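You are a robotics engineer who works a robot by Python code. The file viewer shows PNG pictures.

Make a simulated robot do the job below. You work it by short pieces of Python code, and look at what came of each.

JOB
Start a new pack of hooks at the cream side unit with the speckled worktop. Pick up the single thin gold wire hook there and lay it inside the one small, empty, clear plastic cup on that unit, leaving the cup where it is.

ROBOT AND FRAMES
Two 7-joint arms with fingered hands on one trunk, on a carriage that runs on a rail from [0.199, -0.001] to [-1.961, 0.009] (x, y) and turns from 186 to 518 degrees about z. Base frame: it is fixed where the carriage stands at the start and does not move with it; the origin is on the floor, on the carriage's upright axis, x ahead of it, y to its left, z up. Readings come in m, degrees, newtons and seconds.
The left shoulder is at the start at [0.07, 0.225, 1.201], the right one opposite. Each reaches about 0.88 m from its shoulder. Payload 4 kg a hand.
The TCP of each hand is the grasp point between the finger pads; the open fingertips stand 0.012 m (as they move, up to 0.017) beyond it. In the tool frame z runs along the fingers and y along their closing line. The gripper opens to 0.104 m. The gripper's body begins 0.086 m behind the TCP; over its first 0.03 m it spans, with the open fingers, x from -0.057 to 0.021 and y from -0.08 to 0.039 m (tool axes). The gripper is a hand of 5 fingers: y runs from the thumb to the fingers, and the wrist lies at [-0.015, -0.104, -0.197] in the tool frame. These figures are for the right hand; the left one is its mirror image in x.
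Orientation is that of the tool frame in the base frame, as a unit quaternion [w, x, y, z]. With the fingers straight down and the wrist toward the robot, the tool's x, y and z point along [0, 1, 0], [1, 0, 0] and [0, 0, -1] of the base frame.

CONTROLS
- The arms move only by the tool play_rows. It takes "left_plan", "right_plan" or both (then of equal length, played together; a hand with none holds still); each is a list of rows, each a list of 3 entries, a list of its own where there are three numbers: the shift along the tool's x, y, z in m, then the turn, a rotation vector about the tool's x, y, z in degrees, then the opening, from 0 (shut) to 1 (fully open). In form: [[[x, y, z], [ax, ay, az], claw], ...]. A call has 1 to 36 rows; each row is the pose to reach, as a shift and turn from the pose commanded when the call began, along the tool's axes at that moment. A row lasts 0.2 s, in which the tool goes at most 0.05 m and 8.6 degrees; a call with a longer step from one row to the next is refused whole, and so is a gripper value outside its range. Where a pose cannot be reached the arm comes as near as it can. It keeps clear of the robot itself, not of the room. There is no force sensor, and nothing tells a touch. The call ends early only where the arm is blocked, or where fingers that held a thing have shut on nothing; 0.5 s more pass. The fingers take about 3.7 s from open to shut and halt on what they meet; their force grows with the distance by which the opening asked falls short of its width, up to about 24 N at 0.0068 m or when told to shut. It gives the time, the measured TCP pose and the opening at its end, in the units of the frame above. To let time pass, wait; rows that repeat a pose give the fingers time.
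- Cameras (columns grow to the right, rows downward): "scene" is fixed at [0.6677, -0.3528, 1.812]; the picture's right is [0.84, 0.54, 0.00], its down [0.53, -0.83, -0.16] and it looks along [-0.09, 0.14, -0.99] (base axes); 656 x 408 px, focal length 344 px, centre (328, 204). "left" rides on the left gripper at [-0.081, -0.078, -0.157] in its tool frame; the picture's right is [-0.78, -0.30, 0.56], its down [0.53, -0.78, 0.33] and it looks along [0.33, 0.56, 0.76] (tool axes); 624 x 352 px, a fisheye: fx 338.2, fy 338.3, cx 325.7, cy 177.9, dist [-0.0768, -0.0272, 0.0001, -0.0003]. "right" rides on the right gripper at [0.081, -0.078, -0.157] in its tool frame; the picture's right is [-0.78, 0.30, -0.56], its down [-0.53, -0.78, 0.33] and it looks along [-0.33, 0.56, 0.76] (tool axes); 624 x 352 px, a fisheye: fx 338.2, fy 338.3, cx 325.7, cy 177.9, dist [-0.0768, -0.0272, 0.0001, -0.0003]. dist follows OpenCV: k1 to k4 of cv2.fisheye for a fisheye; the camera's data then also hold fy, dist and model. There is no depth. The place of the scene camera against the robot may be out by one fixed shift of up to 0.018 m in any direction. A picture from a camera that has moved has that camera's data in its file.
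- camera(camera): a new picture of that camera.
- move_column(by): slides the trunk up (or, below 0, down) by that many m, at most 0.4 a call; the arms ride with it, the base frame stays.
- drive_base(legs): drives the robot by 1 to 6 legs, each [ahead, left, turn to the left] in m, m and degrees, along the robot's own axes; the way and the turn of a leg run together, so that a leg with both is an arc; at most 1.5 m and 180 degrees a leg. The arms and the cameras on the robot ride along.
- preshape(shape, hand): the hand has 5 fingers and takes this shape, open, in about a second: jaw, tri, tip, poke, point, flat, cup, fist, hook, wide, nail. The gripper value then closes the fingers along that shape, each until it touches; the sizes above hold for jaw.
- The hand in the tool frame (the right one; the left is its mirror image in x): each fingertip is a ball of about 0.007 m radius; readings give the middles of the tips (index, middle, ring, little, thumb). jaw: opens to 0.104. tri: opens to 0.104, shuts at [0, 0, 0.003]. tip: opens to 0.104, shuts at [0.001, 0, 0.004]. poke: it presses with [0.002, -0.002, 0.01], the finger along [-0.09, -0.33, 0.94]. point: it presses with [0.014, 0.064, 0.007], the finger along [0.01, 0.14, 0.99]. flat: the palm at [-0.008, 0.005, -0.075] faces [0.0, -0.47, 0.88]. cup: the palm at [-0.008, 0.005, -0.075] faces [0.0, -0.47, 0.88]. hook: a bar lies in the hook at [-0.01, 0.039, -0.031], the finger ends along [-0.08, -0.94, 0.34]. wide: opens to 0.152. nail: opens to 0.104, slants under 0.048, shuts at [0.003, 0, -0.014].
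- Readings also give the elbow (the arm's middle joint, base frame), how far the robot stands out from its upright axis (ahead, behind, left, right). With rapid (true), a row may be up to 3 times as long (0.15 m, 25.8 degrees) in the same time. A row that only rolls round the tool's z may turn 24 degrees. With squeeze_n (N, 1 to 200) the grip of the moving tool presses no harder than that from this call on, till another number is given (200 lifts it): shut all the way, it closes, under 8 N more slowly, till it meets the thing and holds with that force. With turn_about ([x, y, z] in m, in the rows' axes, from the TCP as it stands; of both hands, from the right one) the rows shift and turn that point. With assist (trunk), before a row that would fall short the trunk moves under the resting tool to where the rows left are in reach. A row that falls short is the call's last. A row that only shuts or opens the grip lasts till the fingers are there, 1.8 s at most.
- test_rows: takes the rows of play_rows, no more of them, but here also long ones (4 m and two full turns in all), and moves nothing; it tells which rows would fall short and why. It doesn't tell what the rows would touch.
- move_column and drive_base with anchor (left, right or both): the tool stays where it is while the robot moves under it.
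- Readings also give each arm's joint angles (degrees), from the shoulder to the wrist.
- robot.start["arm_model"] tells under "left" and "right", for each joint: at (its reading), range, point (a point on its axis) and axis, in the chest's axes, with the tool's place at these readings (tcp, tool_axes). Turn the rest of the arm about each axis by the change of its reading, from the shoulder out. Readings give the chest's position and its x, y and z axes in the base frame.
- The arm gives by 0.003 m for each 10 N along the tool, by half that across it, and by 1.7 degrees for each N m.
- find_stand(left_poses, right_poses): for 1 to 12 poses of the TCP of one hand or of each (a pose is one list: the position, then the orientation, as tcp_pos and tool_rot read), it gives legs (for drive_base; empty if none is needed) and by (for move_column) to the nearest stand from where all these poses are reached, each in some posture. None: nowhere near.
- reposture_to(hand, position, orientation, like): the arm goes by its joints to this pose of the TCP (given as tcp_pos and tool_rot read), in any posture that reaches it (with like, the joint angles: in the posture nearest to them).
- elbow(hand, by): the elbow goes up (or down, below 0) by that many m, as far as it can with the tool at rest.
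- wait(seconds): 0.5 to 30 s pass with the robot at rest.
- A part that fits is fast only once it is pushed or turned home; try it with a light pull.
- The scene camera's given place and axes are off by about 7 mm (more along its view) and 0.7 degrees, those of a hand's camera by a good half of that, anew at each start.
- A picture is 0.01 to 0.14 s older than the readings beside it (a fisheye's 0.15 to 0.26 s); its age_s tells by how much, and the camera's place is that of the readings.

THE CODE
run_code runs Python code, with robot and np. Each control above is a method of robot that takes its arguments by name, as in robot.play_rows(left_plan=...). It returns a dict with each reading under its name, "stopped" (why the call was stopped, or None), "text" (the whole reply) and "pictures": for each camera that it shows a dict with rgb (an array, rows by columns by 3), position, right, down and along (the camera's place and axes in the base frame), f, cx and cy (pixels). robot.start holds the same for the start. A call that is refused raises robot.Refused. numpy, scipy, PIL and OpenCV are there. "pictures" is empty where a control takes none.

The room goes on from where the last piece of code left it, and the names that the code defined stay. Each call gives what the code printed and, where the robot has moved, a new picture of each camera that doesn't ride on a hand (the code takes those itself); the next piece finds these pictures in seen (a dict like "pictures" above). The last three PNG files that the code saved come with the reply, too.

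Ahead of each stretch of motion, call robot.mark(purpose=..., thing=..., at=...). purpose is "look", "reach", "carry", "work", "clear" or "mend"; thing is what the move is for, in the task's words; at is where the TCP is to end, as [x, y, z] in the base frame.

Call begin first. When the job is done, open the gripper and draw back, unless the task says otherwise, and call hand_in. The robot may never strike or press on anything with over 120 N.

Request:
begin()

```text
The code runs in /workdir/runs/start0.
clock: 0.0
left_tcp_pos: [0.6235, -0.0036, 1.0854]
left_tool_rot: [0.0, 0.707, 0.707, -0.001]
left_width: 0.1037
left_shape: jaw
left_fingertips: [[-0.0067, 0.058, 0.0034], [0.0107, 0.059, 0.0039], [0.0276, 0.0598, -0.0004], [0.0429, 0.0569, -0.0194], [0.0, -0.0588, 0.0021]]
left_joint angles: [67.6, 2.9, -43.4, 87.4, 23.6, -107.5, 45.7]
left_elbow: [0.3893, 0.2323, 1.0827]
right_tcp_pos: [0.4353, -0.4487, 1.0604]
right_tool_rot: [0.0, 0.706, 0.708, 0.0]
right_width: 0.1035
right_shape: jaw
right_fingertips: [[0.0063, 0.0578, 0.0026], [-0.0106, 0.0591, 0.0044], [-0.0278, 0.059, 0.0005], [-0.0432, 0.057, -0.0188], [-0.0006, -0.0592, 0.0013]]
right_joint angles: [-15.8, 72.3, 39.2, 121.5, 73.1, -83.1, 19.6]
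right_elbow: [0.0597, -0.5523, 1.1094]
trunk travel left (down, up): [-0.696, 0.244]
robot x, y, heading: [-0.0015, 0.0011, -0.2]
stands out: [0.701, 2.181, 0.298, 0.623]
chest position: [0.0006, -0.0002, 1.2]
chest axes: [[1.0, 0.0, 0.0], [0.0, 1.0, 0.0], [0.0, 0.0, 1.0]]
at 0 s; pictures: scene
```

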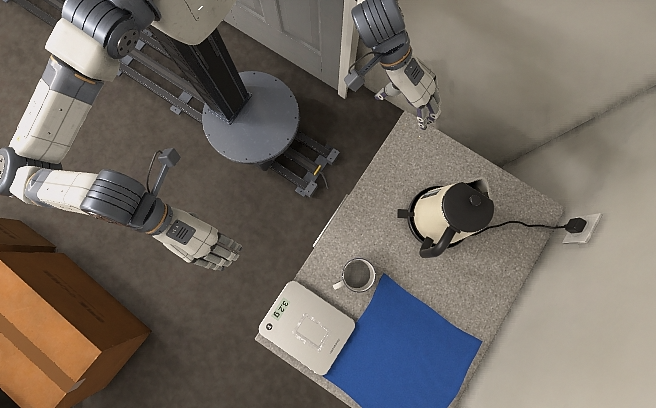

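```python
from PIL import Image
import cv2
print(robot.start.keys())
print(robot.start['arm_model'])
P={}
for c in ['scene','left','right']:
    r=robot.camera(camera=c)
    p=r['pictures'][c]
    P[c]=p
    print({k:v for k,v in p.items() if k!='rgb'})
    Image.fromarray(p['rgb']).resize((p['rgb'].shape[1]*2,p['rgb'].shape[0]*2),Image.LANCZOS).save(c+'.png')
```

```text
dict_keys(['stopped', 'text', 'clock', 'left_tcp_pos', 'left_tool_rot', 'left_width', 'left_shape', 'left_fingertips', 'left_joint angles', 'left_elbow', 'right_tcp_pos', 'right_tool_rot', 'right_width', 'right_shape', 'right_fingertips', 'right_joint angles', 'right_elbow', 'trunk travel left (down, up)', 'robot x, y, heading', 'stands out', 'chest position', 'chest axes', 'pictures', 'arm_model'])
{'left': {'at': [67.59, 2.91, -43.36, 87.4, 23.55, -107.54, 45.74], 'range': [[-66.0, 170.0], [-23.0, 147.0], [-147.0, 147.0], [2.0, 144.0], [-164.0, 164.0], [-115.0, 115.0], [-172.0, 172.0]], 'point': [[0.07, 0.155, 0.0], [0.07, 0.225, 0.0], [0.1642, 0.2302, -0.0388], [0.3901, 0.2285, -0.1162], [0.4442, 0.1603, -0.0588], [0.5206, 0.0117, 0.0807], [0.5536, 0.0117, 0.0367]], 'axis': [[0.0, -1.0, 0.0], [0.3811, 0.0, 0.9245], [-0.9233, -0.0508, 0.3807], [-0.2276, -0.7261, -0.6488], [-0.3509, 0.6827, -0.6409], [-0.5716, -0.6983, -0.4309], [-0.6015, -0.0006, 0.7989]], 'slides': [False, False, False, False, False, False, False], 'tcp': [0.6249, -0.0032, -0.1166], 'tool_axes': [[-0.0008, 1.0, 0.0001], [1.0, 0.0008, -0.0004], [-0.0004, 0.0001, -1.0]]}, 'right': {'at': [-15.85, 72.27, 39.25, 121.52, 73.07, -83.12, 19.58], 'range': [[-66.0, 170.0], [-23.0, 147.0], [-147.0, 147.0], [2.0, 144.0], [-164.0, 164.0], [-115.0, 115.0], [-172.0, 172.0]], 'point': [[0.07, -0.155, 0.0], [0.07, -0.225, 0.0], [0.0615, -0.3222, -0.0299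], [0.0599, -0.5527, -0.0922], [0.1518, -0.5368, -0.0456], [0.33, -0.4642, 0.0561], [0.3631, -0.4641, 0.0122]], 'axis': [[0.0, -1.0, 0.0], [-0.962, 0.0, 0.273], [-0.0831, -0.9525, -0.293], [-0.4072, -0.2358, 0.8824], [0.8188, 0.3338, 0.4671], [0.2686, -0.9418, 0.2022], [0.6018, 0.0002, -0.7986]], 'slides': [False, False, False, False, False, False, False], 'tcp': [0.4344, -0.4492, -0.1412], 'tool_axes': [[-0.001, 1.0, -0.0005], [1.0, 0.001, 0.0], [0.0, -0.0005, -1.0]]}}
{'position': array([ 0.6677, -0.3528,  1.812 ]), 'right': array([0.8426, 0.5385, 0.    ]), 'down': array([ 0.5316, -0.8317, -0.1605]), 'along': array([-0.0865,  0.1353, -0.987 ]), 'f': 344.1, 'cx': 328.0, 'cy': 204.0, 'age_s': 0.037}
{'position': array([ 0.548 , -0.0842,  1.2428]), 'right': array([-0.297 , -0.7768, -0.5553]), 'down': array([-0.7775,  0.5343, -0.3317]), 'along': array([ 0.5543,  0.3332, -0.7627]), 'f': 338.2, 'cx': 325.7, 'cy': 177.9, 'fy': 338.3, 'dist': array([-0.0768, -0.0272,  0.0001, -0.0003]), 'model': 'fisheye', 'age_s': 0.183}
{'position': array([ 0.3576, -0.3665,  1.2189]), 'right': array([ 0.2971, -0.7756,  0.5569]), 'down': array([-0.7767, -0.5356, -0.3315]), 'along': array([ 0.5554, -0.3341, -0.7616]), 'f': 338.2, 'cx': 325.7, 'cy': 177.9, 'fy': 338.3, 'dist': array([-0.0768, -0.0272,  0.0001, -0.0003]), 'model': 'fisheye', 'age_s': 0.202}
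at 0 s; pictures: scene.png, left.png, right.png
```

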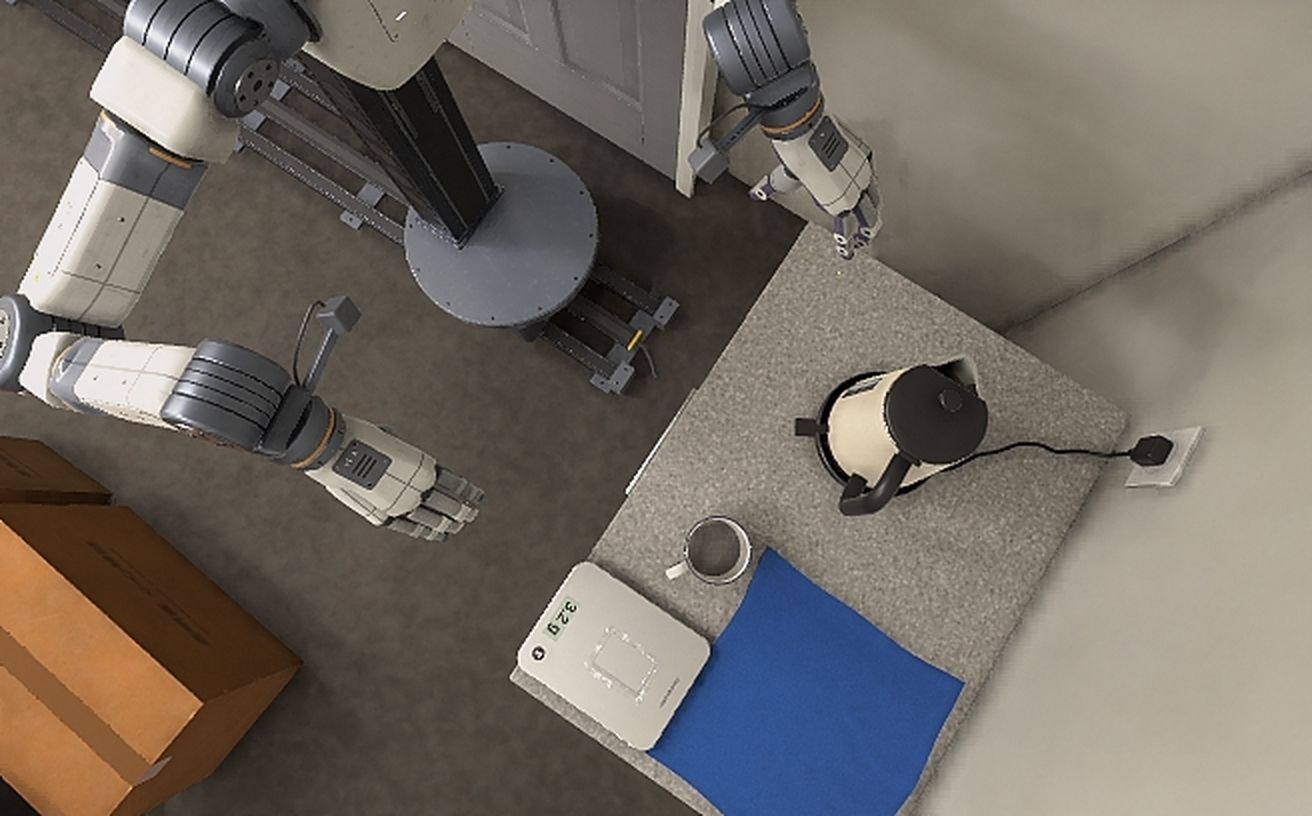

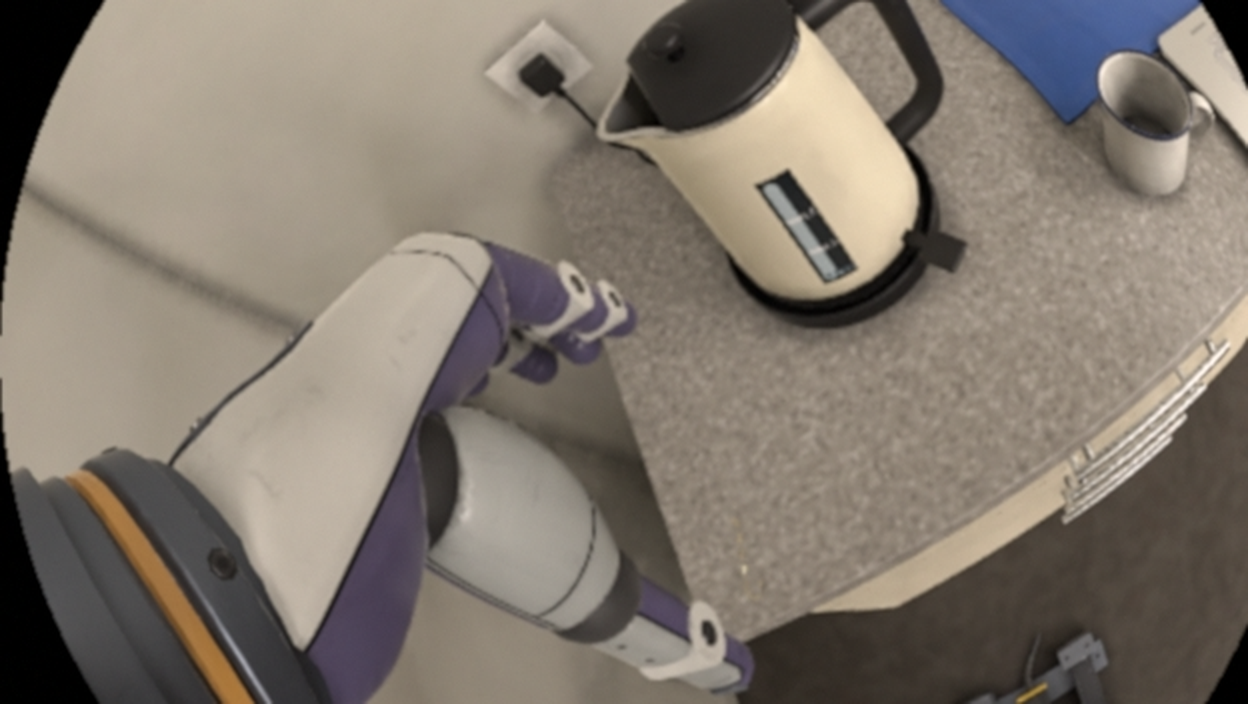

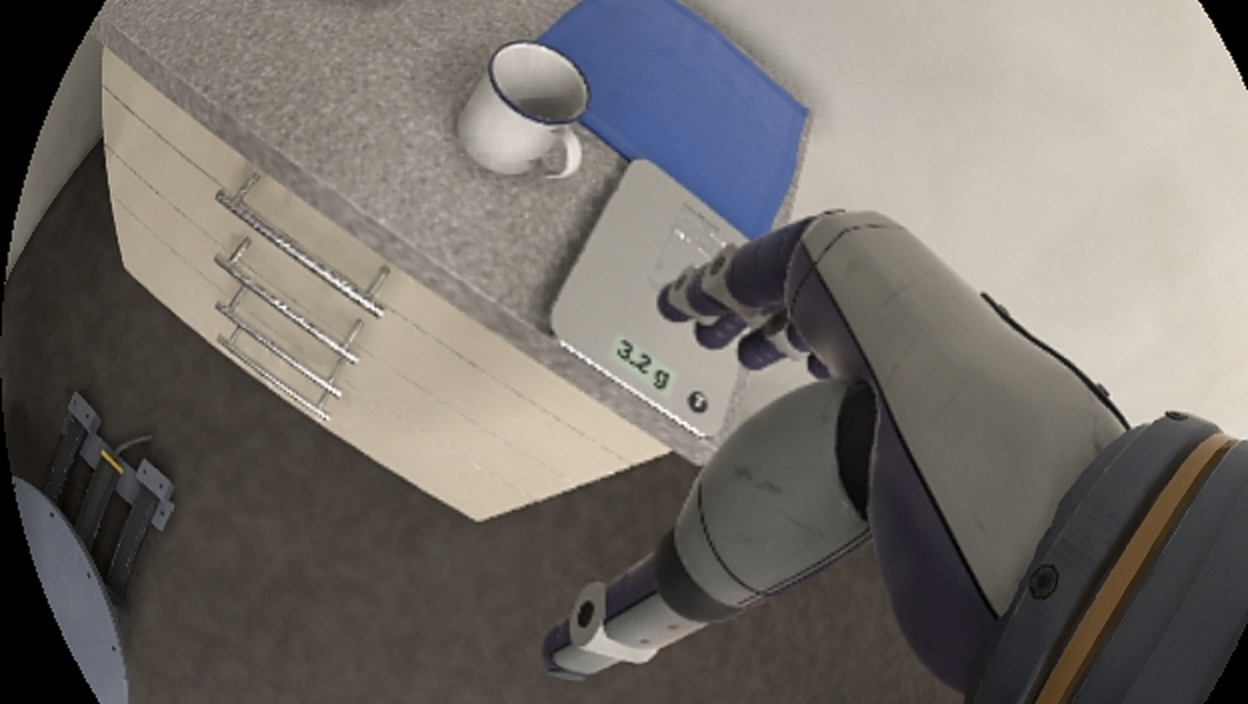

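```python
def crop(p,x0,y0,x1,y1,s,name,interp=Image.BICUBIC):
    im=Image.fromarray(p['rgb'] if isinstance(p,dict) else p).crop((x0,y0,x1,y1)).resize(((x1-x0)*s,(y1-y0)*s),interp)
    im.save(name)
def avg(c,n=8):
    ims=[]
    for i in range(n):
        p=robot.camera(camera=c)['pictures'][c]
        ims.append(p['rgb'].astype(float))
    p=dict(p); p['rgb']=np.clip(np.mean(ims,0),0,255).round().astype(np.uint8); p['std']=np.std(ims,0).mean()
    return p
for c in P:
    P[c]=avg(c); print(P[c]['std'])
crop(P['left'],335,235,415,315,12,'a.png')
crop(P['scene'],395,105,455,165,16,'b.png')
crop(P['scene'],255,275,365,385,9,'c.png')
```

```text
0.6893892711782595
5.515505793065838
5.515187779513321
at 0 s; pictures: a.png, b.png, c.png
```

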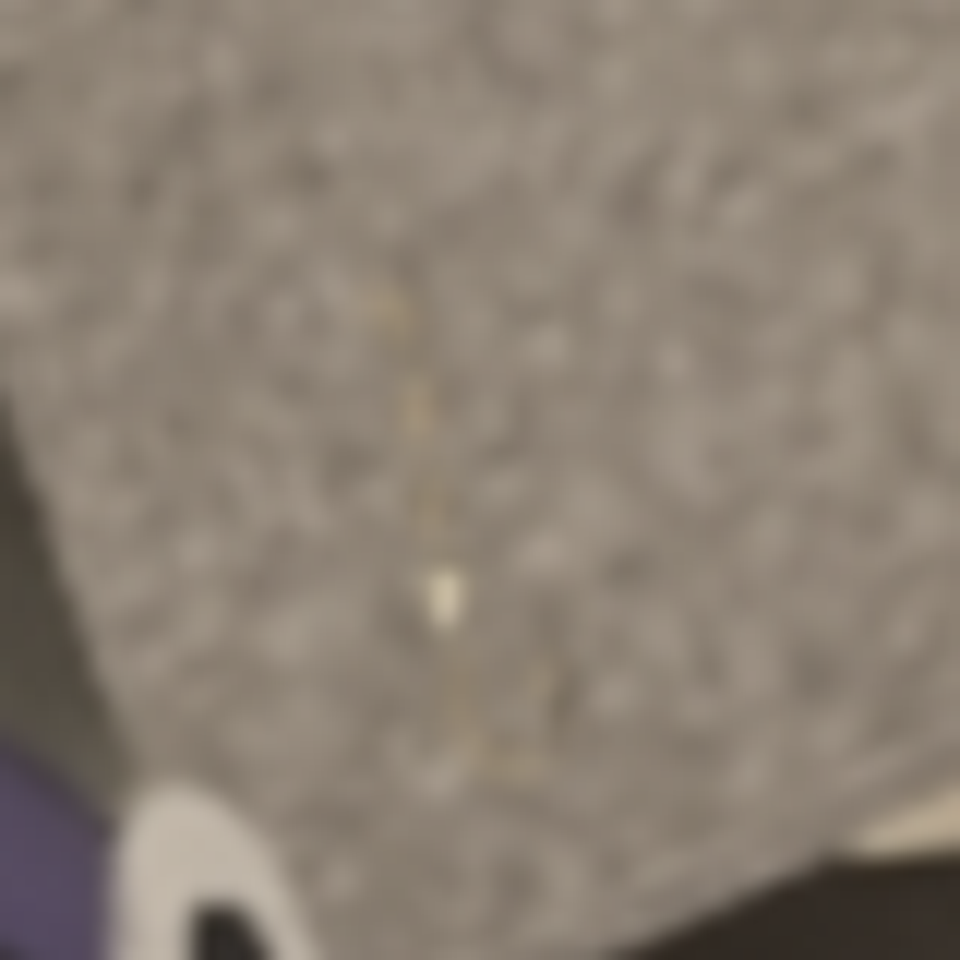

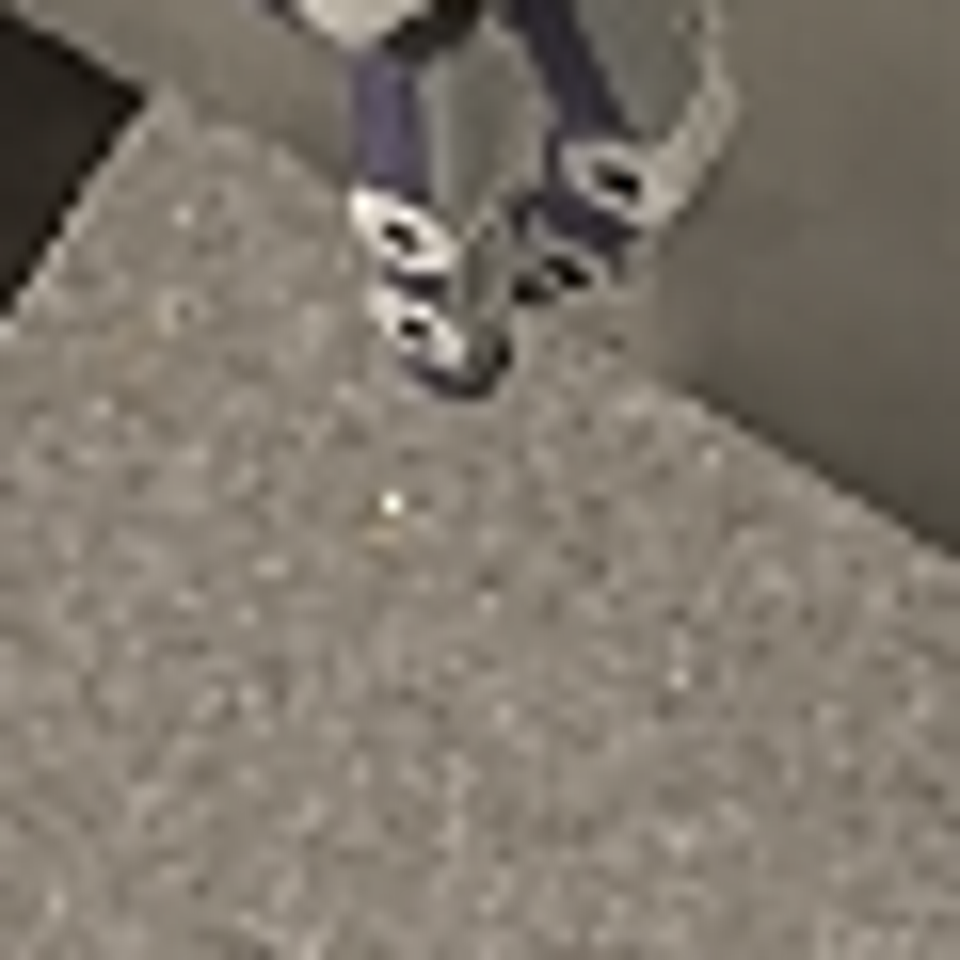

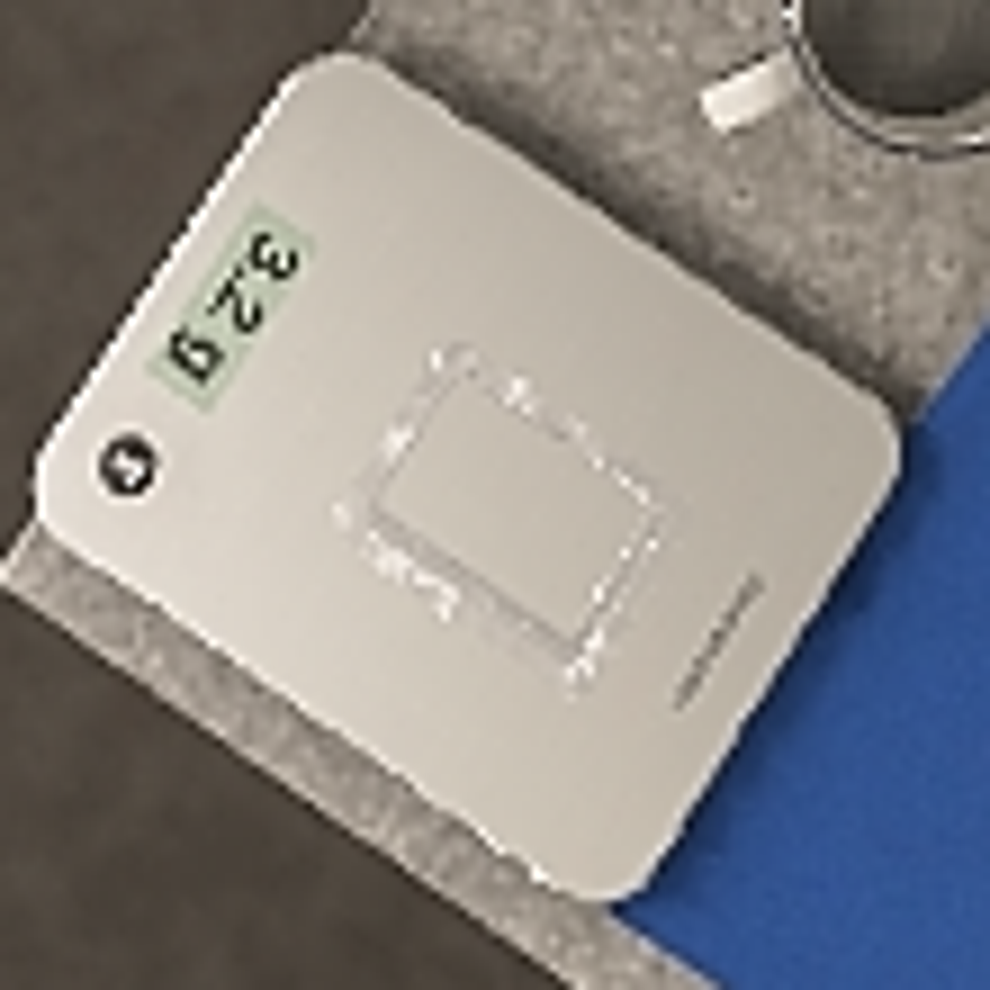

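```python
def avgf(c,n=24):
    ims=[]
    for i in range(n):
        p=robot.camera(camera=c)['pictures'][c]
        ims.append(p['rgb'].astype(float))
    p=dict(p); p['f32']=np.mean(ims,0); p['rgb']=np.clip(p['f32'],0,255).round().astype(np.uint8)
    return p
for c in P: P[c]=avgf(c)
def yel(p,x0,y0,x1,y1,s,name):
    a=p['f32'][y0:y1,x0:x1]
    y=((a[...,0]+a[...,1])/2-a[...,2])/(a.sum(2)/3+1)
    lo,hi=np.percentile(y,30),np.percentile(y,99.9)
    lo=np.median(y)-0.02;hi=lo+0.15
    y=np.clip((y-lo)/(hi-lo),0,1)*255
    Image.fromarray(y.astype(np.uint8)).resize(((x1-x0)*s,(y1-y0)*s),Image.BICUBIC).save(name)
yel(P['left'],335,235,415,315,12,'a.png')
yel(P['scene'],395,105,455,165,16,'b.png')
crop(P['right'],260,60,400,230,6,'c.png')
def ray(p,u,v):
    if p.get('model')=='fisheye':
        K=np.array([[p['f'],0,p['cx']],[0,p['fy'],p['cy']],[0,0,1]])
        x,y=cv2.fisheye.undistortPoints(np.array([[[u,v]]],float),K,np.array(p['dist'],float))[0,0]
    else:
        x,y=(u-p['cx'])/p['f'],(v-p['cy'])/p['f']
    d=np.array(p['along'])+x*np.array(p['right'])+y*np.array(p['down'])
    return np.array(p['position']),d/np.linalg.norm(d)
def onz(p,u,v,z):
    o,d=ray(p,u,v); return o+d*(z-o[2])/d[2]
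def proj(p,X):
    X=np.array(X,float)-p['position']
    c=np.array([X@p['right'],X@p['down'],X@p['along']])
    if p.get('model')=='fisheye':
        r=np.hypot(c[0],c[1]); th=np.arctan2(r,c[2]); k=p['dist']
        td=th*(1+k[0]*th**2+k[1]*th**4+k[2]*th**6+k[3]*th**8)
        return np.array([p['cx']+p['f']*td*c[0]/r,p['cy']+p['fy']*td*c[1]/r])
    return np.array([p['cx']+p['f']*c[0]/c[2],p['cy']+p['f']*c[1]/c[2]])
def tri(*rs):
    A=np.zeros((3,3));b=np.zeros(3)
    for o,d in rs:
        M=np.eye(3)-np.outer(d,d);A+=M;b+=M@o
    X=np.linalg.solve(A,b)
    return X,[round(float(np.linalg.norm(np.cross(X-o,d))),4) for o,d in rs]
np.set_printoptions(precision=4,suppress=True)
S,L,R=P['scene'],P['left'],P['right']
print('cloth corner',tri(ray(S,383.5,273.5),ray(L,533.5,61.5)))
print('cloth far corner',tri(ray(S,481.5,341.5),ray(R,403.5,55.5)))
print('T button',tri(ray(S,269,326.5),ray(R,348.5,200.5)))
print('kettle knob',tri(ray(S,474.5,200),ray(L,333,19)))
print('switch',tri(ray(S,402,213.5),ray(L,473,125)))
```

```text
cloth corner (array([ 0.8214, -0.3   ,  0.8087]), [0.0007, 0.0007])
cloth far corner (array([ 1.007 , -0.4426,  0.942 ]), [0.1419, 0.1419])
T button (array([ 0.6294, -0.5886,  0.8308]), [0.0022, 0.0022])
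kettle knob (array([ 0.8744, -0.0658,  1.039 ]), [0.0064, 0.0064])
switch (array([ 0.7714, -0.1346,  0.8501]), [0.0039, 0.0039])
at 0 s; pictures: a.png, b.png, c.png
```

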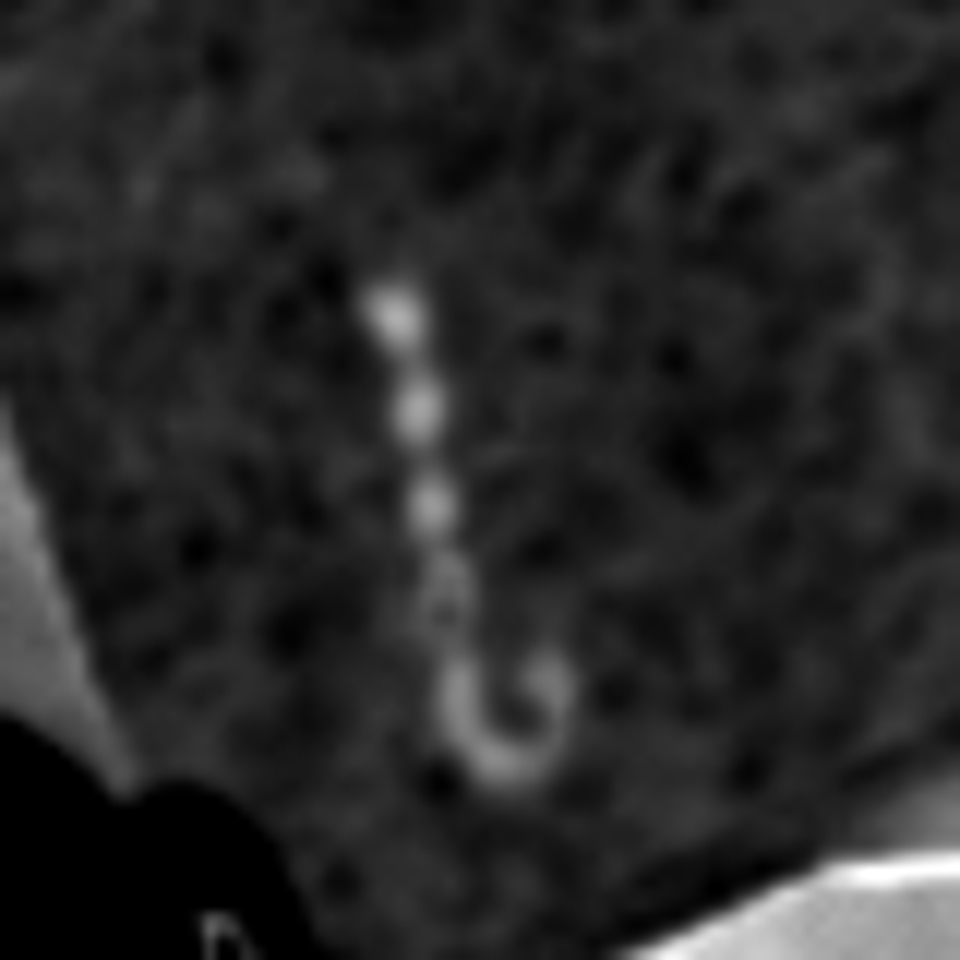

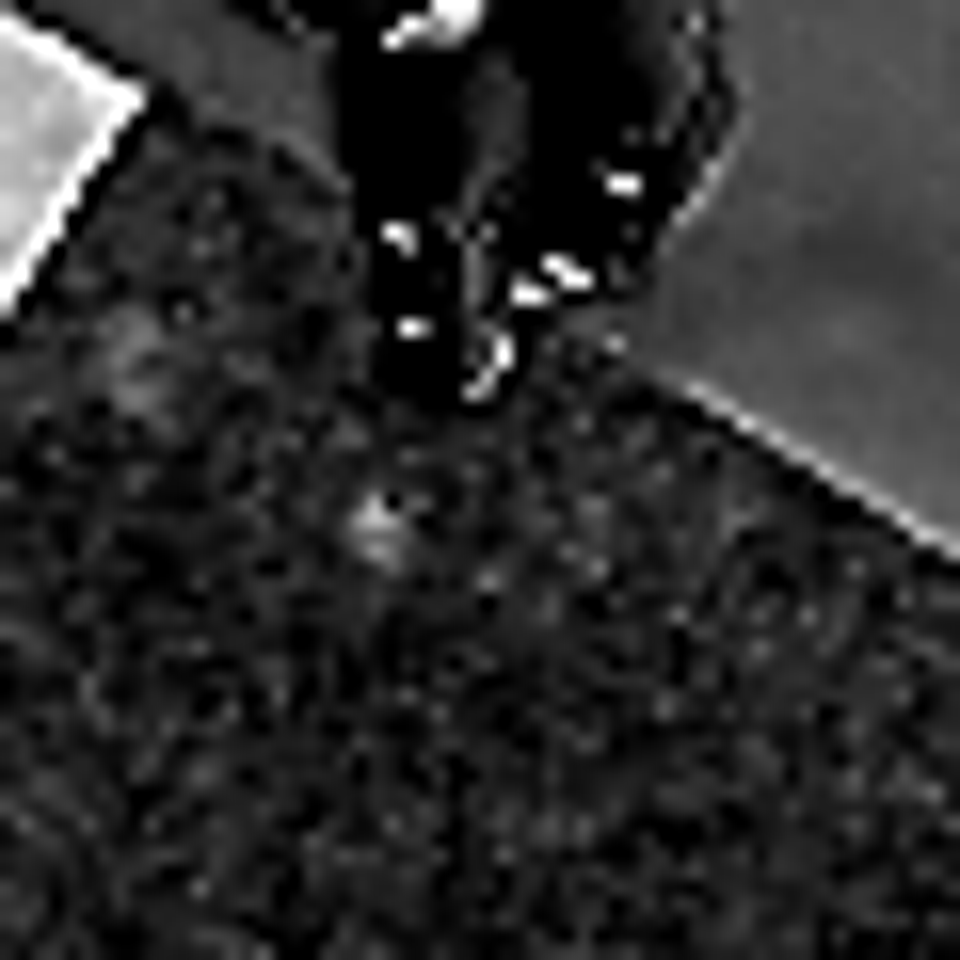

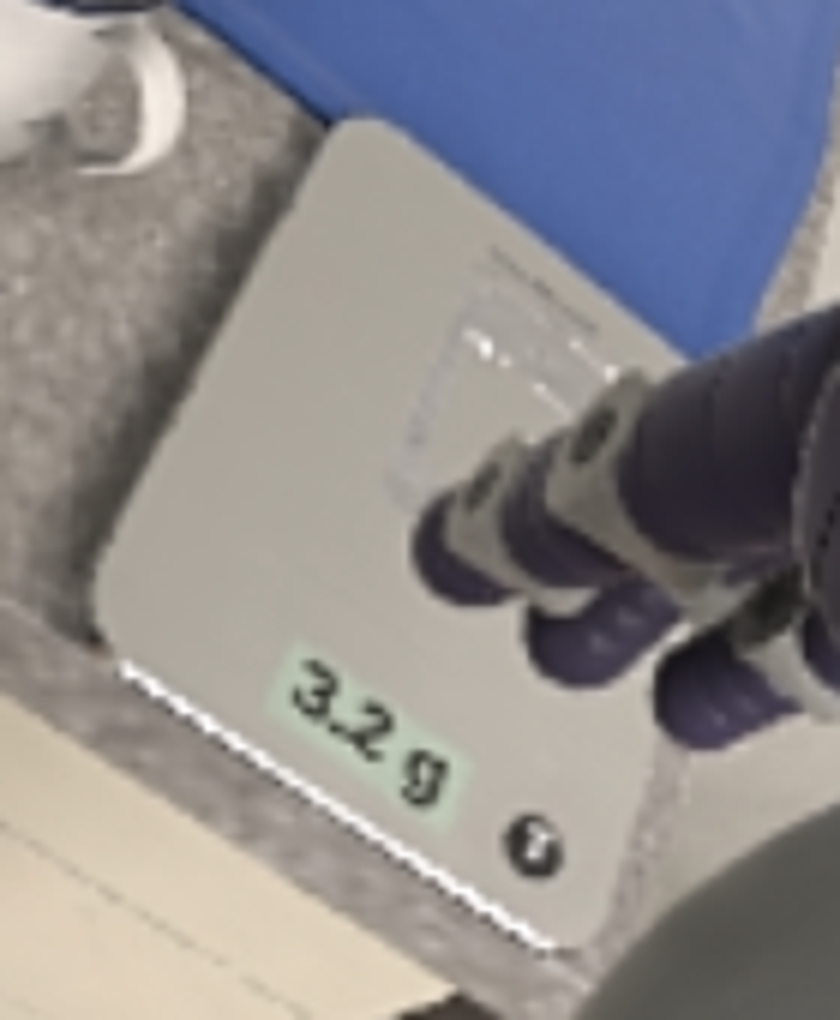

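```python
print('eye',tri(ray(S,418.3,137),ray(L,367.3,260.8)))
print('bend',tri(ray(S,402.3,126.5),ray(L,376.5,298.5)))
for z in (0.80,0.81):
    print(z,[onz(L,u,v,z) for u,v in [(367.3,260.8),(372.7,292.8),(376.5,298.5),(380.3,289)]])
z=0.808
print('top corners',[onz(S,u,v,z) for u,v in [(404,111),(255,339),(565,208),(456,408)]])
cupS=[(255+x/9-.5,275+y/9-.5) for x,y in [(470,372),(655,510),(575,648),(375,505),(448,340),(680,510),(575,690),(335,520)]]
for z in (0.83,0.86):
    print(z,[onz(S,u,v,z) for u,v in cupS])
# ortho views of the worktop
def ortho(p,x0,x1,y0,y1,z,res):
    xs=np.arange(x1,x0,-res); ys=np.arange(y1,y0,-res)
    X,Y=np.meshgrid(xs,ys,indexing='ij')
    W=np.stack([X,Y,np.full_like(X,z)],-1)-p['position']
    cx,cy,cz=W@p['right'],W@p['down'],W@p['along']
    if p.get('model')=='fisheye':
        r=np.hypot(cx,cy)+1e-12; th=np.arctan2(r,cz);k=p['dist']
        td=th*(1+k[0]*th**2+k[1]*th**4+k[2]*th**6+k[3]*th**8)
        u=p['cx']+p['f']*td*cx/r; v=p['cy']+p['fy']*td*cy/r
    else:
        u=p['cx']+p['f']*cx/cz; v=p['cy']+p['f']*cy/cz
    src=p['f32'] if 'f32' in p else p['rgb']
    return cv2.remap(src.astype(np.float32),u.astype(np.float32),v.astype(np.float32),cv2.INTER_CUBIC)
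def sv(a,n): Image.fromarray(np.clip(a,0,255).astype(np.uint8)).save(n)
sv(ortho(S,0.5,1.2,-0.75,0.3,0.808,0.001),'a.png')
sv(ortho(L,0.5,1.2,-0.75,0.3,0.808,0.001),'b.png')
sv(ortho(R,0.5,1.2,-0.75,0.3,0.808,0.001),'c.png')
```

```text
eye (array([0.6988, 0.0955, 0.8171]), [0.0076, 0.0076])
bend (array([0.6415, 0.1018, 0.8147]), [0.0053, 0.0053])
0.8 [array([0.7024, 0.0943, 0.8   ]), array([0.6539, 0.1047, 0.8   ]), array([0.6434, 0.1023, 0.8   ]), array([0.6539, 0.0915, 0.8   ])]
0.81 [array([0.699 , 0.0903, 0.81  ]), array([0.6515, 0.1004, 0.81  ]), array([0.6412, 0.0981, 0.81  ]), array([0.6515, 0.0876, 0.81  ])]
top corners [array([0.6208, 0.1569, 0.808 ]), array([ 0.6135, -0.6447,  0.808 ]), array([1.1754, 0.1513, 0.808 ]), array([ 1.1706, -0.4989,  0.808 ])]
0.83 [array([ 0.7   , -0.5118,  0.83  ]), array([ 0.7692, -0.5153,  0.83  ]), array([ 0.7703, -0.5618,  0.83  ]), array([ 0.6969, -0.5598,  0.83  ]), array([ 0.6892, -0.5076,  0.83  ]), array([ 0.7756, -0.5113,  0.83  ]), array([ 0.7768, -0.5718,  0.83  ]), array([ 0.6891, -0.57  ,  0.83  ])]
0.86 [array([ 0.699, -0.507,  0.86 ]), array([ 0.7661, -0.5104,  0.86  ]), array([ 0.7672, -0.5554,  0.86  ]), array([ 0.6961, -0.5535,  0.86  ]), array([ 0.6885, -0.5029,  0.86  ]), array([ 0.7723, -0.5064,  0.86  ]), array([ 0.7735, -0.5651,  0.86  ]), array([ 0.6885, -0.5634,  0.86  ])]
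at 0 s; pictures: a.png, b.png, c.png
```

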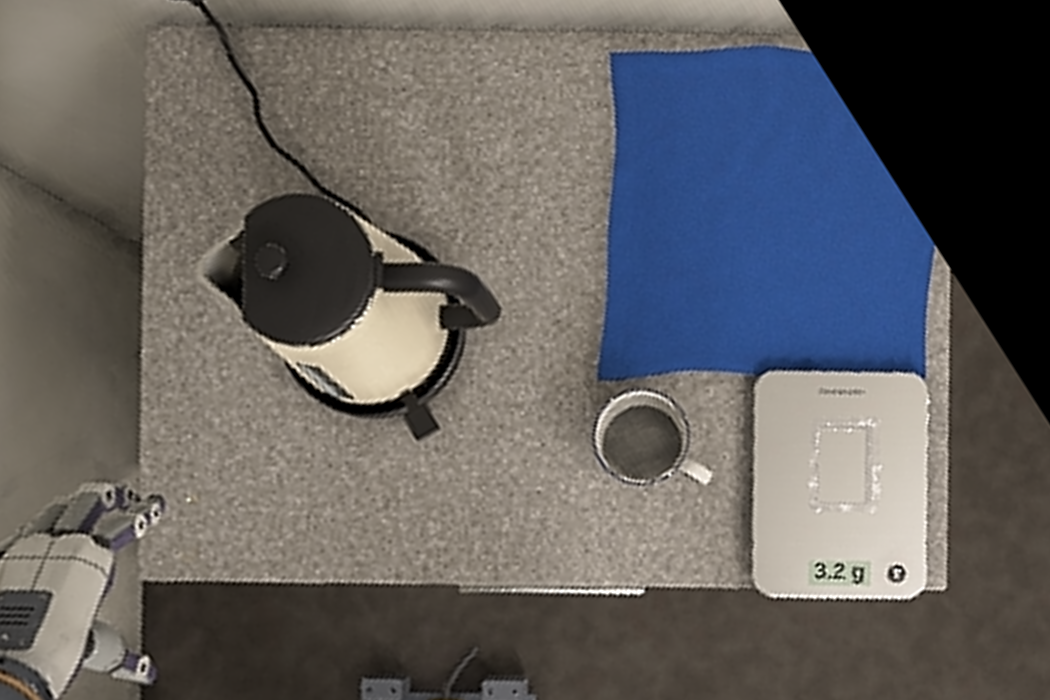

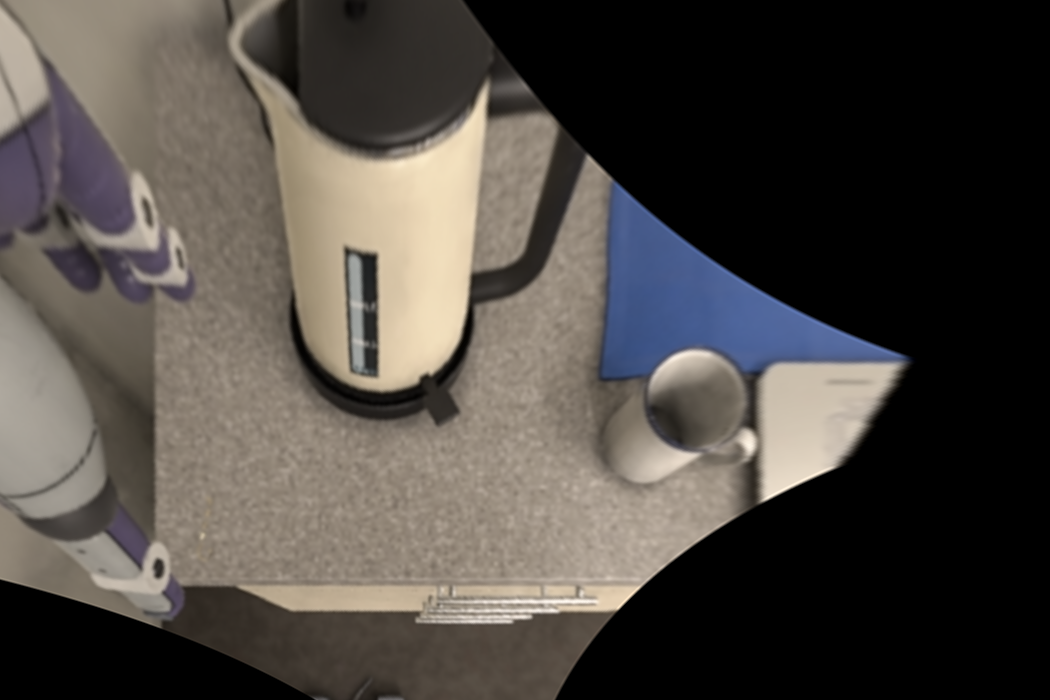

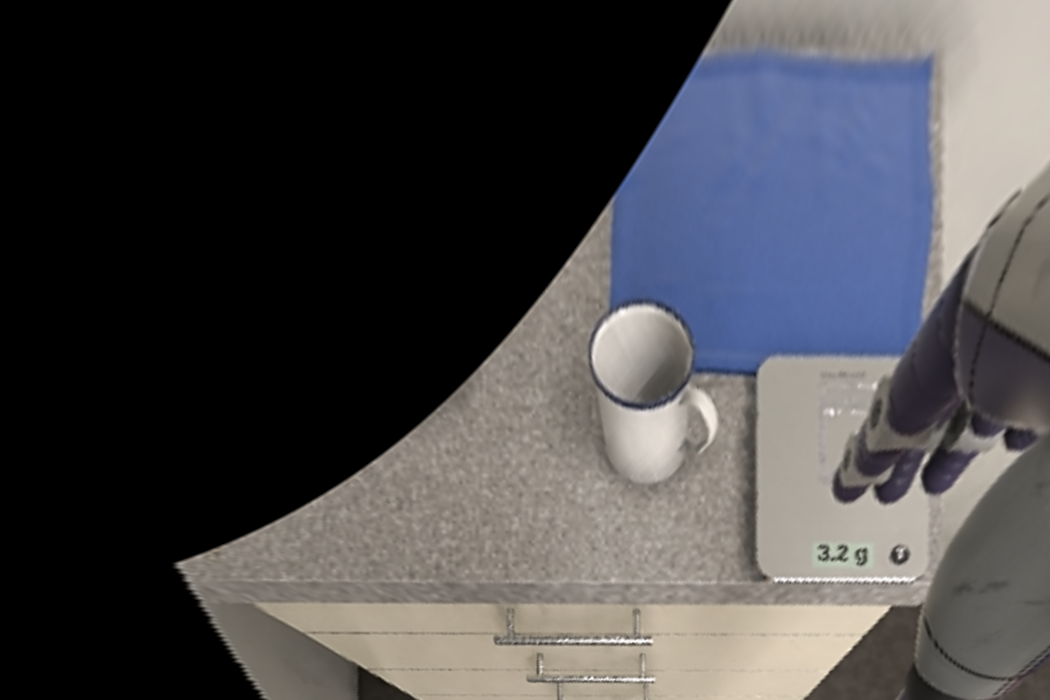

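```python
from scipy.spatial.transform import Rotation as Ro, Slerp
print('socket',tri(ray(S,576,225),ray(L,270,37)))
print('floor/wall',[onz(S,u,v,0) for u,v in [(343,97),(230,24),(365,88),(400,110)]])
print('corner line',[onz(S,u,v,z) for u,v,z in [(500,166,0.3),(500,166,0.5),(656,86,1.0),(656,86,0.8)]])
print('box floor corner',onz(S,150,331,0),onz(S,57,250,0),[onz(S,100,352,z) for z in (0.2,0.3,0.4,0.5)])
def Rq(q): return Ro.from_quat([q[1],q[2],q[3],q[0]])
def qR(r): x=r.as_quat(); return [float(x[3]),float(x[0]),float(x[1]),float(x[2])]
def Rdown(yaw):  # yaw: heading of tool y
    a=np.radians(yaw); y=np.array([np.cos(a),np.sin(a),0]); z=np.array([0,0,-1.]); return Ro.from_matrix(np.c_[np.cross(y,z),y,z])
g=[0.671,0.096,0.815]+qR(Rdown(-102)); c=[0.735,-0.538,0.85]+qR(Rdown(-90))
for kw in [dict(left_poses=[g]),dict(left_poses=[c]),dict(left_poses=[g,c]),dict(right_poses=[[0.671,0.096,0.815]+qR(Rdown(78)),[0.735,-0.538,0.85]+qR(Rdown(80))])]:
    try: print(robot.find_stand(**kw)['text'])
    except Exception as e: print(e)
cur_p=np.array(robot.start['left_tcp_pos']); cur_R=Rq(robot.start['left_tool_rot'])
def rows_for(poses,p0,R0):
    return [[ [float(v) for v in R0.inv().apply(np.array(p)-p0)], [float(v) for v in (R0.inv()*r).as_rotvec(degrees=True)], float(w)] for p,r,w in poses]
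N=14
poses=[(cur_p+(np.array([0.671,0.096,0.87])-cur_p)*t,Rdown(-102*t),0.3) for t in np.linspace(0,1,N+1)[1:]]+[(np.array([0.671,0.096,0.835]),Rdown(-102),0.3),(np.array([0.671,0.096,0.80]),Rdown(-102),0.3)]
print(robot.test_rows(left_plan=rows_for(poses,cur_p,cur_R))['text'])
```

```text
socket (array([1.1628, 0.0664, 0.9179]), [0.0043, 0.0043])
floor/wall [array([0.2518, 0.4543, 0.    ]), array([-0.5454,  0.4839,  0.    ]), array([0.3276, 0.5671, 0.    ]), array([0.5612, 0.5601, 0.    ])]
corner line [array([1.0982, 0.4214, 0.3   ]), array([1.0413, 0.319 , 0.5   ]), array([1.1333, 0.4608, 1.    ]), array([1.248 , 0.6612, 0.8   ])]
box floor corner [ 0.1028 -1.1326  0.    ] [-0.5524 -1.0715  0.    ] [array([ 0.0324, -1.237 ,  0.2   ]), array([ 0.0719, -1.1821,  0.3   ]), array([ 0.1113, -1.1273,  0.4   ]), array([ 0.1507, -1.0724,  0.5   ])]
legs: [[0.15, -0.0007, 0.0]]
by: 0.0
legs: [[0.1998, -0.0009, 0.0], [0.0, 0.0, -90.0]]
by: 0.0
legs: [[0.1998, -0.0009, 0.0], [0.0, 0.0, -90.0]]
by: 0.0
legs: [[0.1998, -0.0009, 0.0], [0.0, 0.0, 15.0]]
by: -0.1
left hand would fall short: row 16 (row 16: joint 4 at its end (1 is at the shoulder); short by 0.027 m and 0.0 degrees; the last pose is in reach with the trunk moved by -0.05 m; with assist the robot looks for a place from which the rows are in reach)
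left fingertips at the last pose, as now bent (base frame): [[0.655, 0.041, 0.796], [0.671, 0.037, 0.795], [0.688, 0.032, 0.799], [0.703, 0.032, 0.818], [0.685, 0.155, 0.797]]
at 0 s; pictures: scene
```

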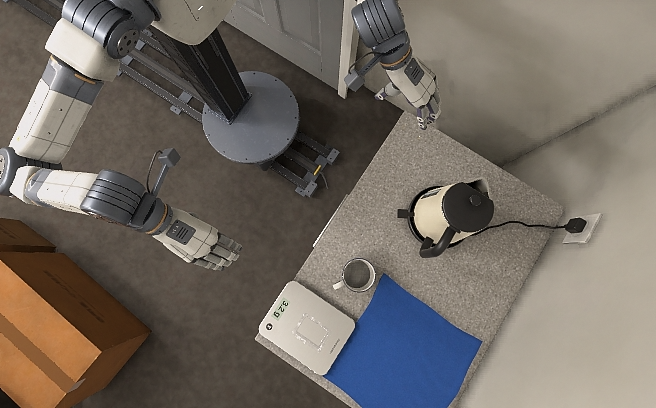

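```python
def show(r,h='left'):
    print('stopped:',r['stopped'])
    for k in ['clock',h+'_tcp_pos',h+'_tool_rot',h+'_width',h+'_fingertips',h+'_joint angles',h+'_elbow','robot x, y, heading','chest position']:
        if k in r: print(' ',k,r[k])
def ease(N): 
    t=np.linspace(0,1,N+1)[1:]; return 0.5*t+0.5*(3*t**2-2*t**3)
views=[dict(p=L,tcp=np.array(robot.start['left_tcp_pos']),R=Rq(robot.start['left_tool_rot']))]
robot.mark(purpose='reach',thing='thin gold wire hook',at=[0.672,0.096,0.89])
r=robot.drive_base(legs=[[0.08,0,0]]); show(r)
r=robot.preshape(shape='nail',hand='left'); show(r)
views.append(dict(p=avgf('left'),tcp=np.array(r['left_tcp_pos']),R=Rq(r['left_tool_rot']),r=r))
cur_p=np.array(r['left_tcp_pos']); cur_R=Rq(r['left_tool_rot'])
tgt=np.array([0.672,0.096,0.89]); sl=Slerp([0,1],Ro.concatenate([cur_R,Rdown(-102)]))
poses=[(cur_p+(tgt-cur_p)*t,sl(t),1+(0.24-1)*t) for t in ease(16)]
plan=rows_for(poses,cur_p,cur_R)
print(robot.test_rows(left_plan=plan)['text'])
sv(cv2.resize(views[-1]['p']['f32'],None,fx=2,fy=2,interpolation=cv2.INTER_CUBIC),'a.png')
```

```text
stopped: None
  clock 1.7
  left_tcp_pos [0.7032, -0.0026, 1.0851]
  left_tool_rot [0.0, 0.707, 0.707, -0.001]
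  left_width 0.104
  left_fingertips [[-0.0067, 0.058, 0.0034], [0.0107, 0.059, 0.0039], [0.0276, 0.0598, -0.0004], [0.0429, 0.0569, -0.0194], [0.0, -0.0588, 0.0021]]
  left_joint angles [67.6, 2.9, -43.4, 87.4, 23.6, -107.5, 45.7]
  left_elbow [0.472, 0.2309, 1.0862]
  robot x, y, heading [0.078, 0.0014, 0.2]
  chest position [0.0788, 0.0004, 1.202]
stopped: None
  clock 2.6
  left_tcp_pos [0.7057, -0.0029, 1.0842]
  left_tool_rot [0.0, 0.707, 0.708, -0.001]
  left_width 0.1035
  left_fingertips [[0.0002, 0.0589, 0.0034], [0.0088, -0.0038, -0.0456], [0.0253, -0.0069, -0.0535], [0.0372, -0.0093, -0.0567], [0.0, -0.0588, 0.0021]]
  left_joint angles [67.6, 2.9, -43.4, 87.4, 23.5, -107.6, 45.8]
  left_elbow [0.4711, 0.2291, 1.0842]
  robot x, y, heading [0.0782, 0.0014, 0.2]
  chest position [0.0804, -0.0003, 1.2008]
every row is in reach
left fingertips at the last pose, as now bent (base frame): [[0.66, 0.039, 0.887], [0.681, 0.098, 0.936], [0.698, 0.098, 0.943], [0.709, 0.097, 0.947], [0.684, 0.154, 0.889]]
at 3 s; pictures: scene, a.png
```

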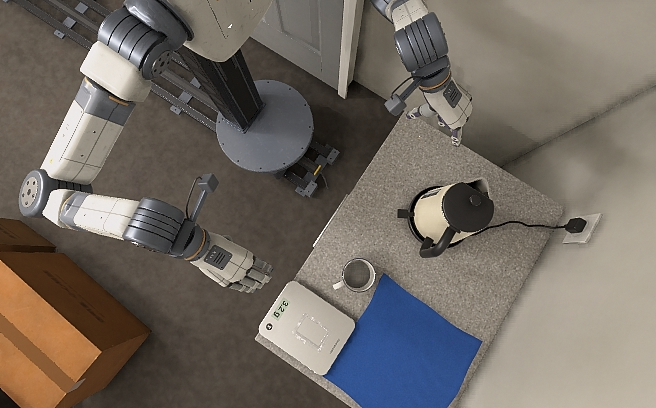

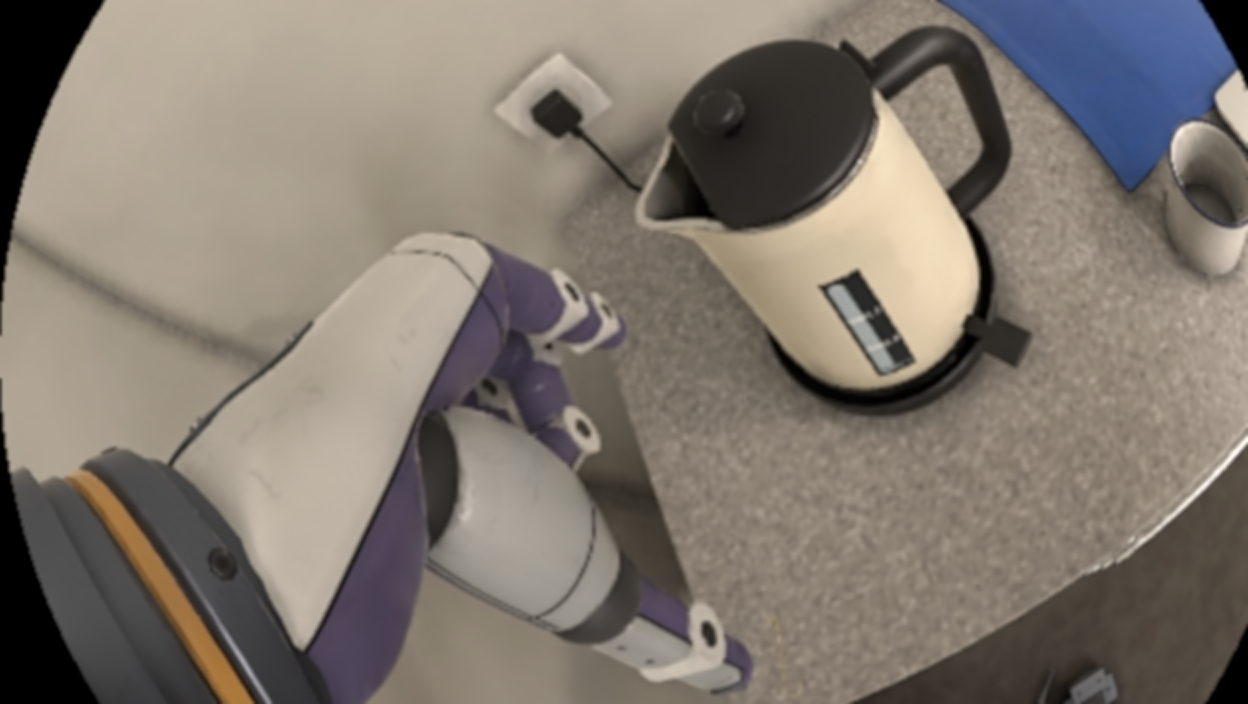

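```python
R2=avgf('right')
r=robot.play_rows(left_plan=plan); show(r)
cmd_p,cmd_R=poses[-1][0].copy(),poses[-1][1]
def snap(r):
    v=dict(p=avgf('left'),tcp=np.array(r['left_tcp_pos']),R=Rq(r['left_tool_rot']),r=r); views.append(v); return v['p']
def big(p,n): sv(cv2.resize(p['f32'],None,fx=2,fy=2,interpolation=cv2.INTER_CUBIC),n)
p=snap(r); big(p,'a.png'); big(R2,'c.png')
sv(ortho(p,0.60,0.76,0.02,0.18,0.808,0.0002),'b.png')
```

```text
stopped: None
  clock 6.4
  left_tcp_pos [0.672, 0.0963, 0.8924]
  left_tool_rot [0.003, 0.994, -0.106, 0.0]
  left_width 0.0356
  left_fingertips [[-0.0023, 0.0218, -0.0141], [0.0081, -0.0041, -0.0477], [0.0254, -0.0074, -0.0554], [0.0353, -0.0085, -0.0621], [-0.0008, -0.0277, -0.0154]]
  left_joint angles [56.9, 22.1, -47.3, 67.7, 85.6, -88.6, -69.3]
  left_elbow [0.4261, 0.3397, 1.0395]
  robot x, y, heading [0.0782, 0.0014, 0.2]
  chest position [0.0803, -0.0003, 1.2011]
at 6 s; pictures: scene, a.png, c.png, b.png
```

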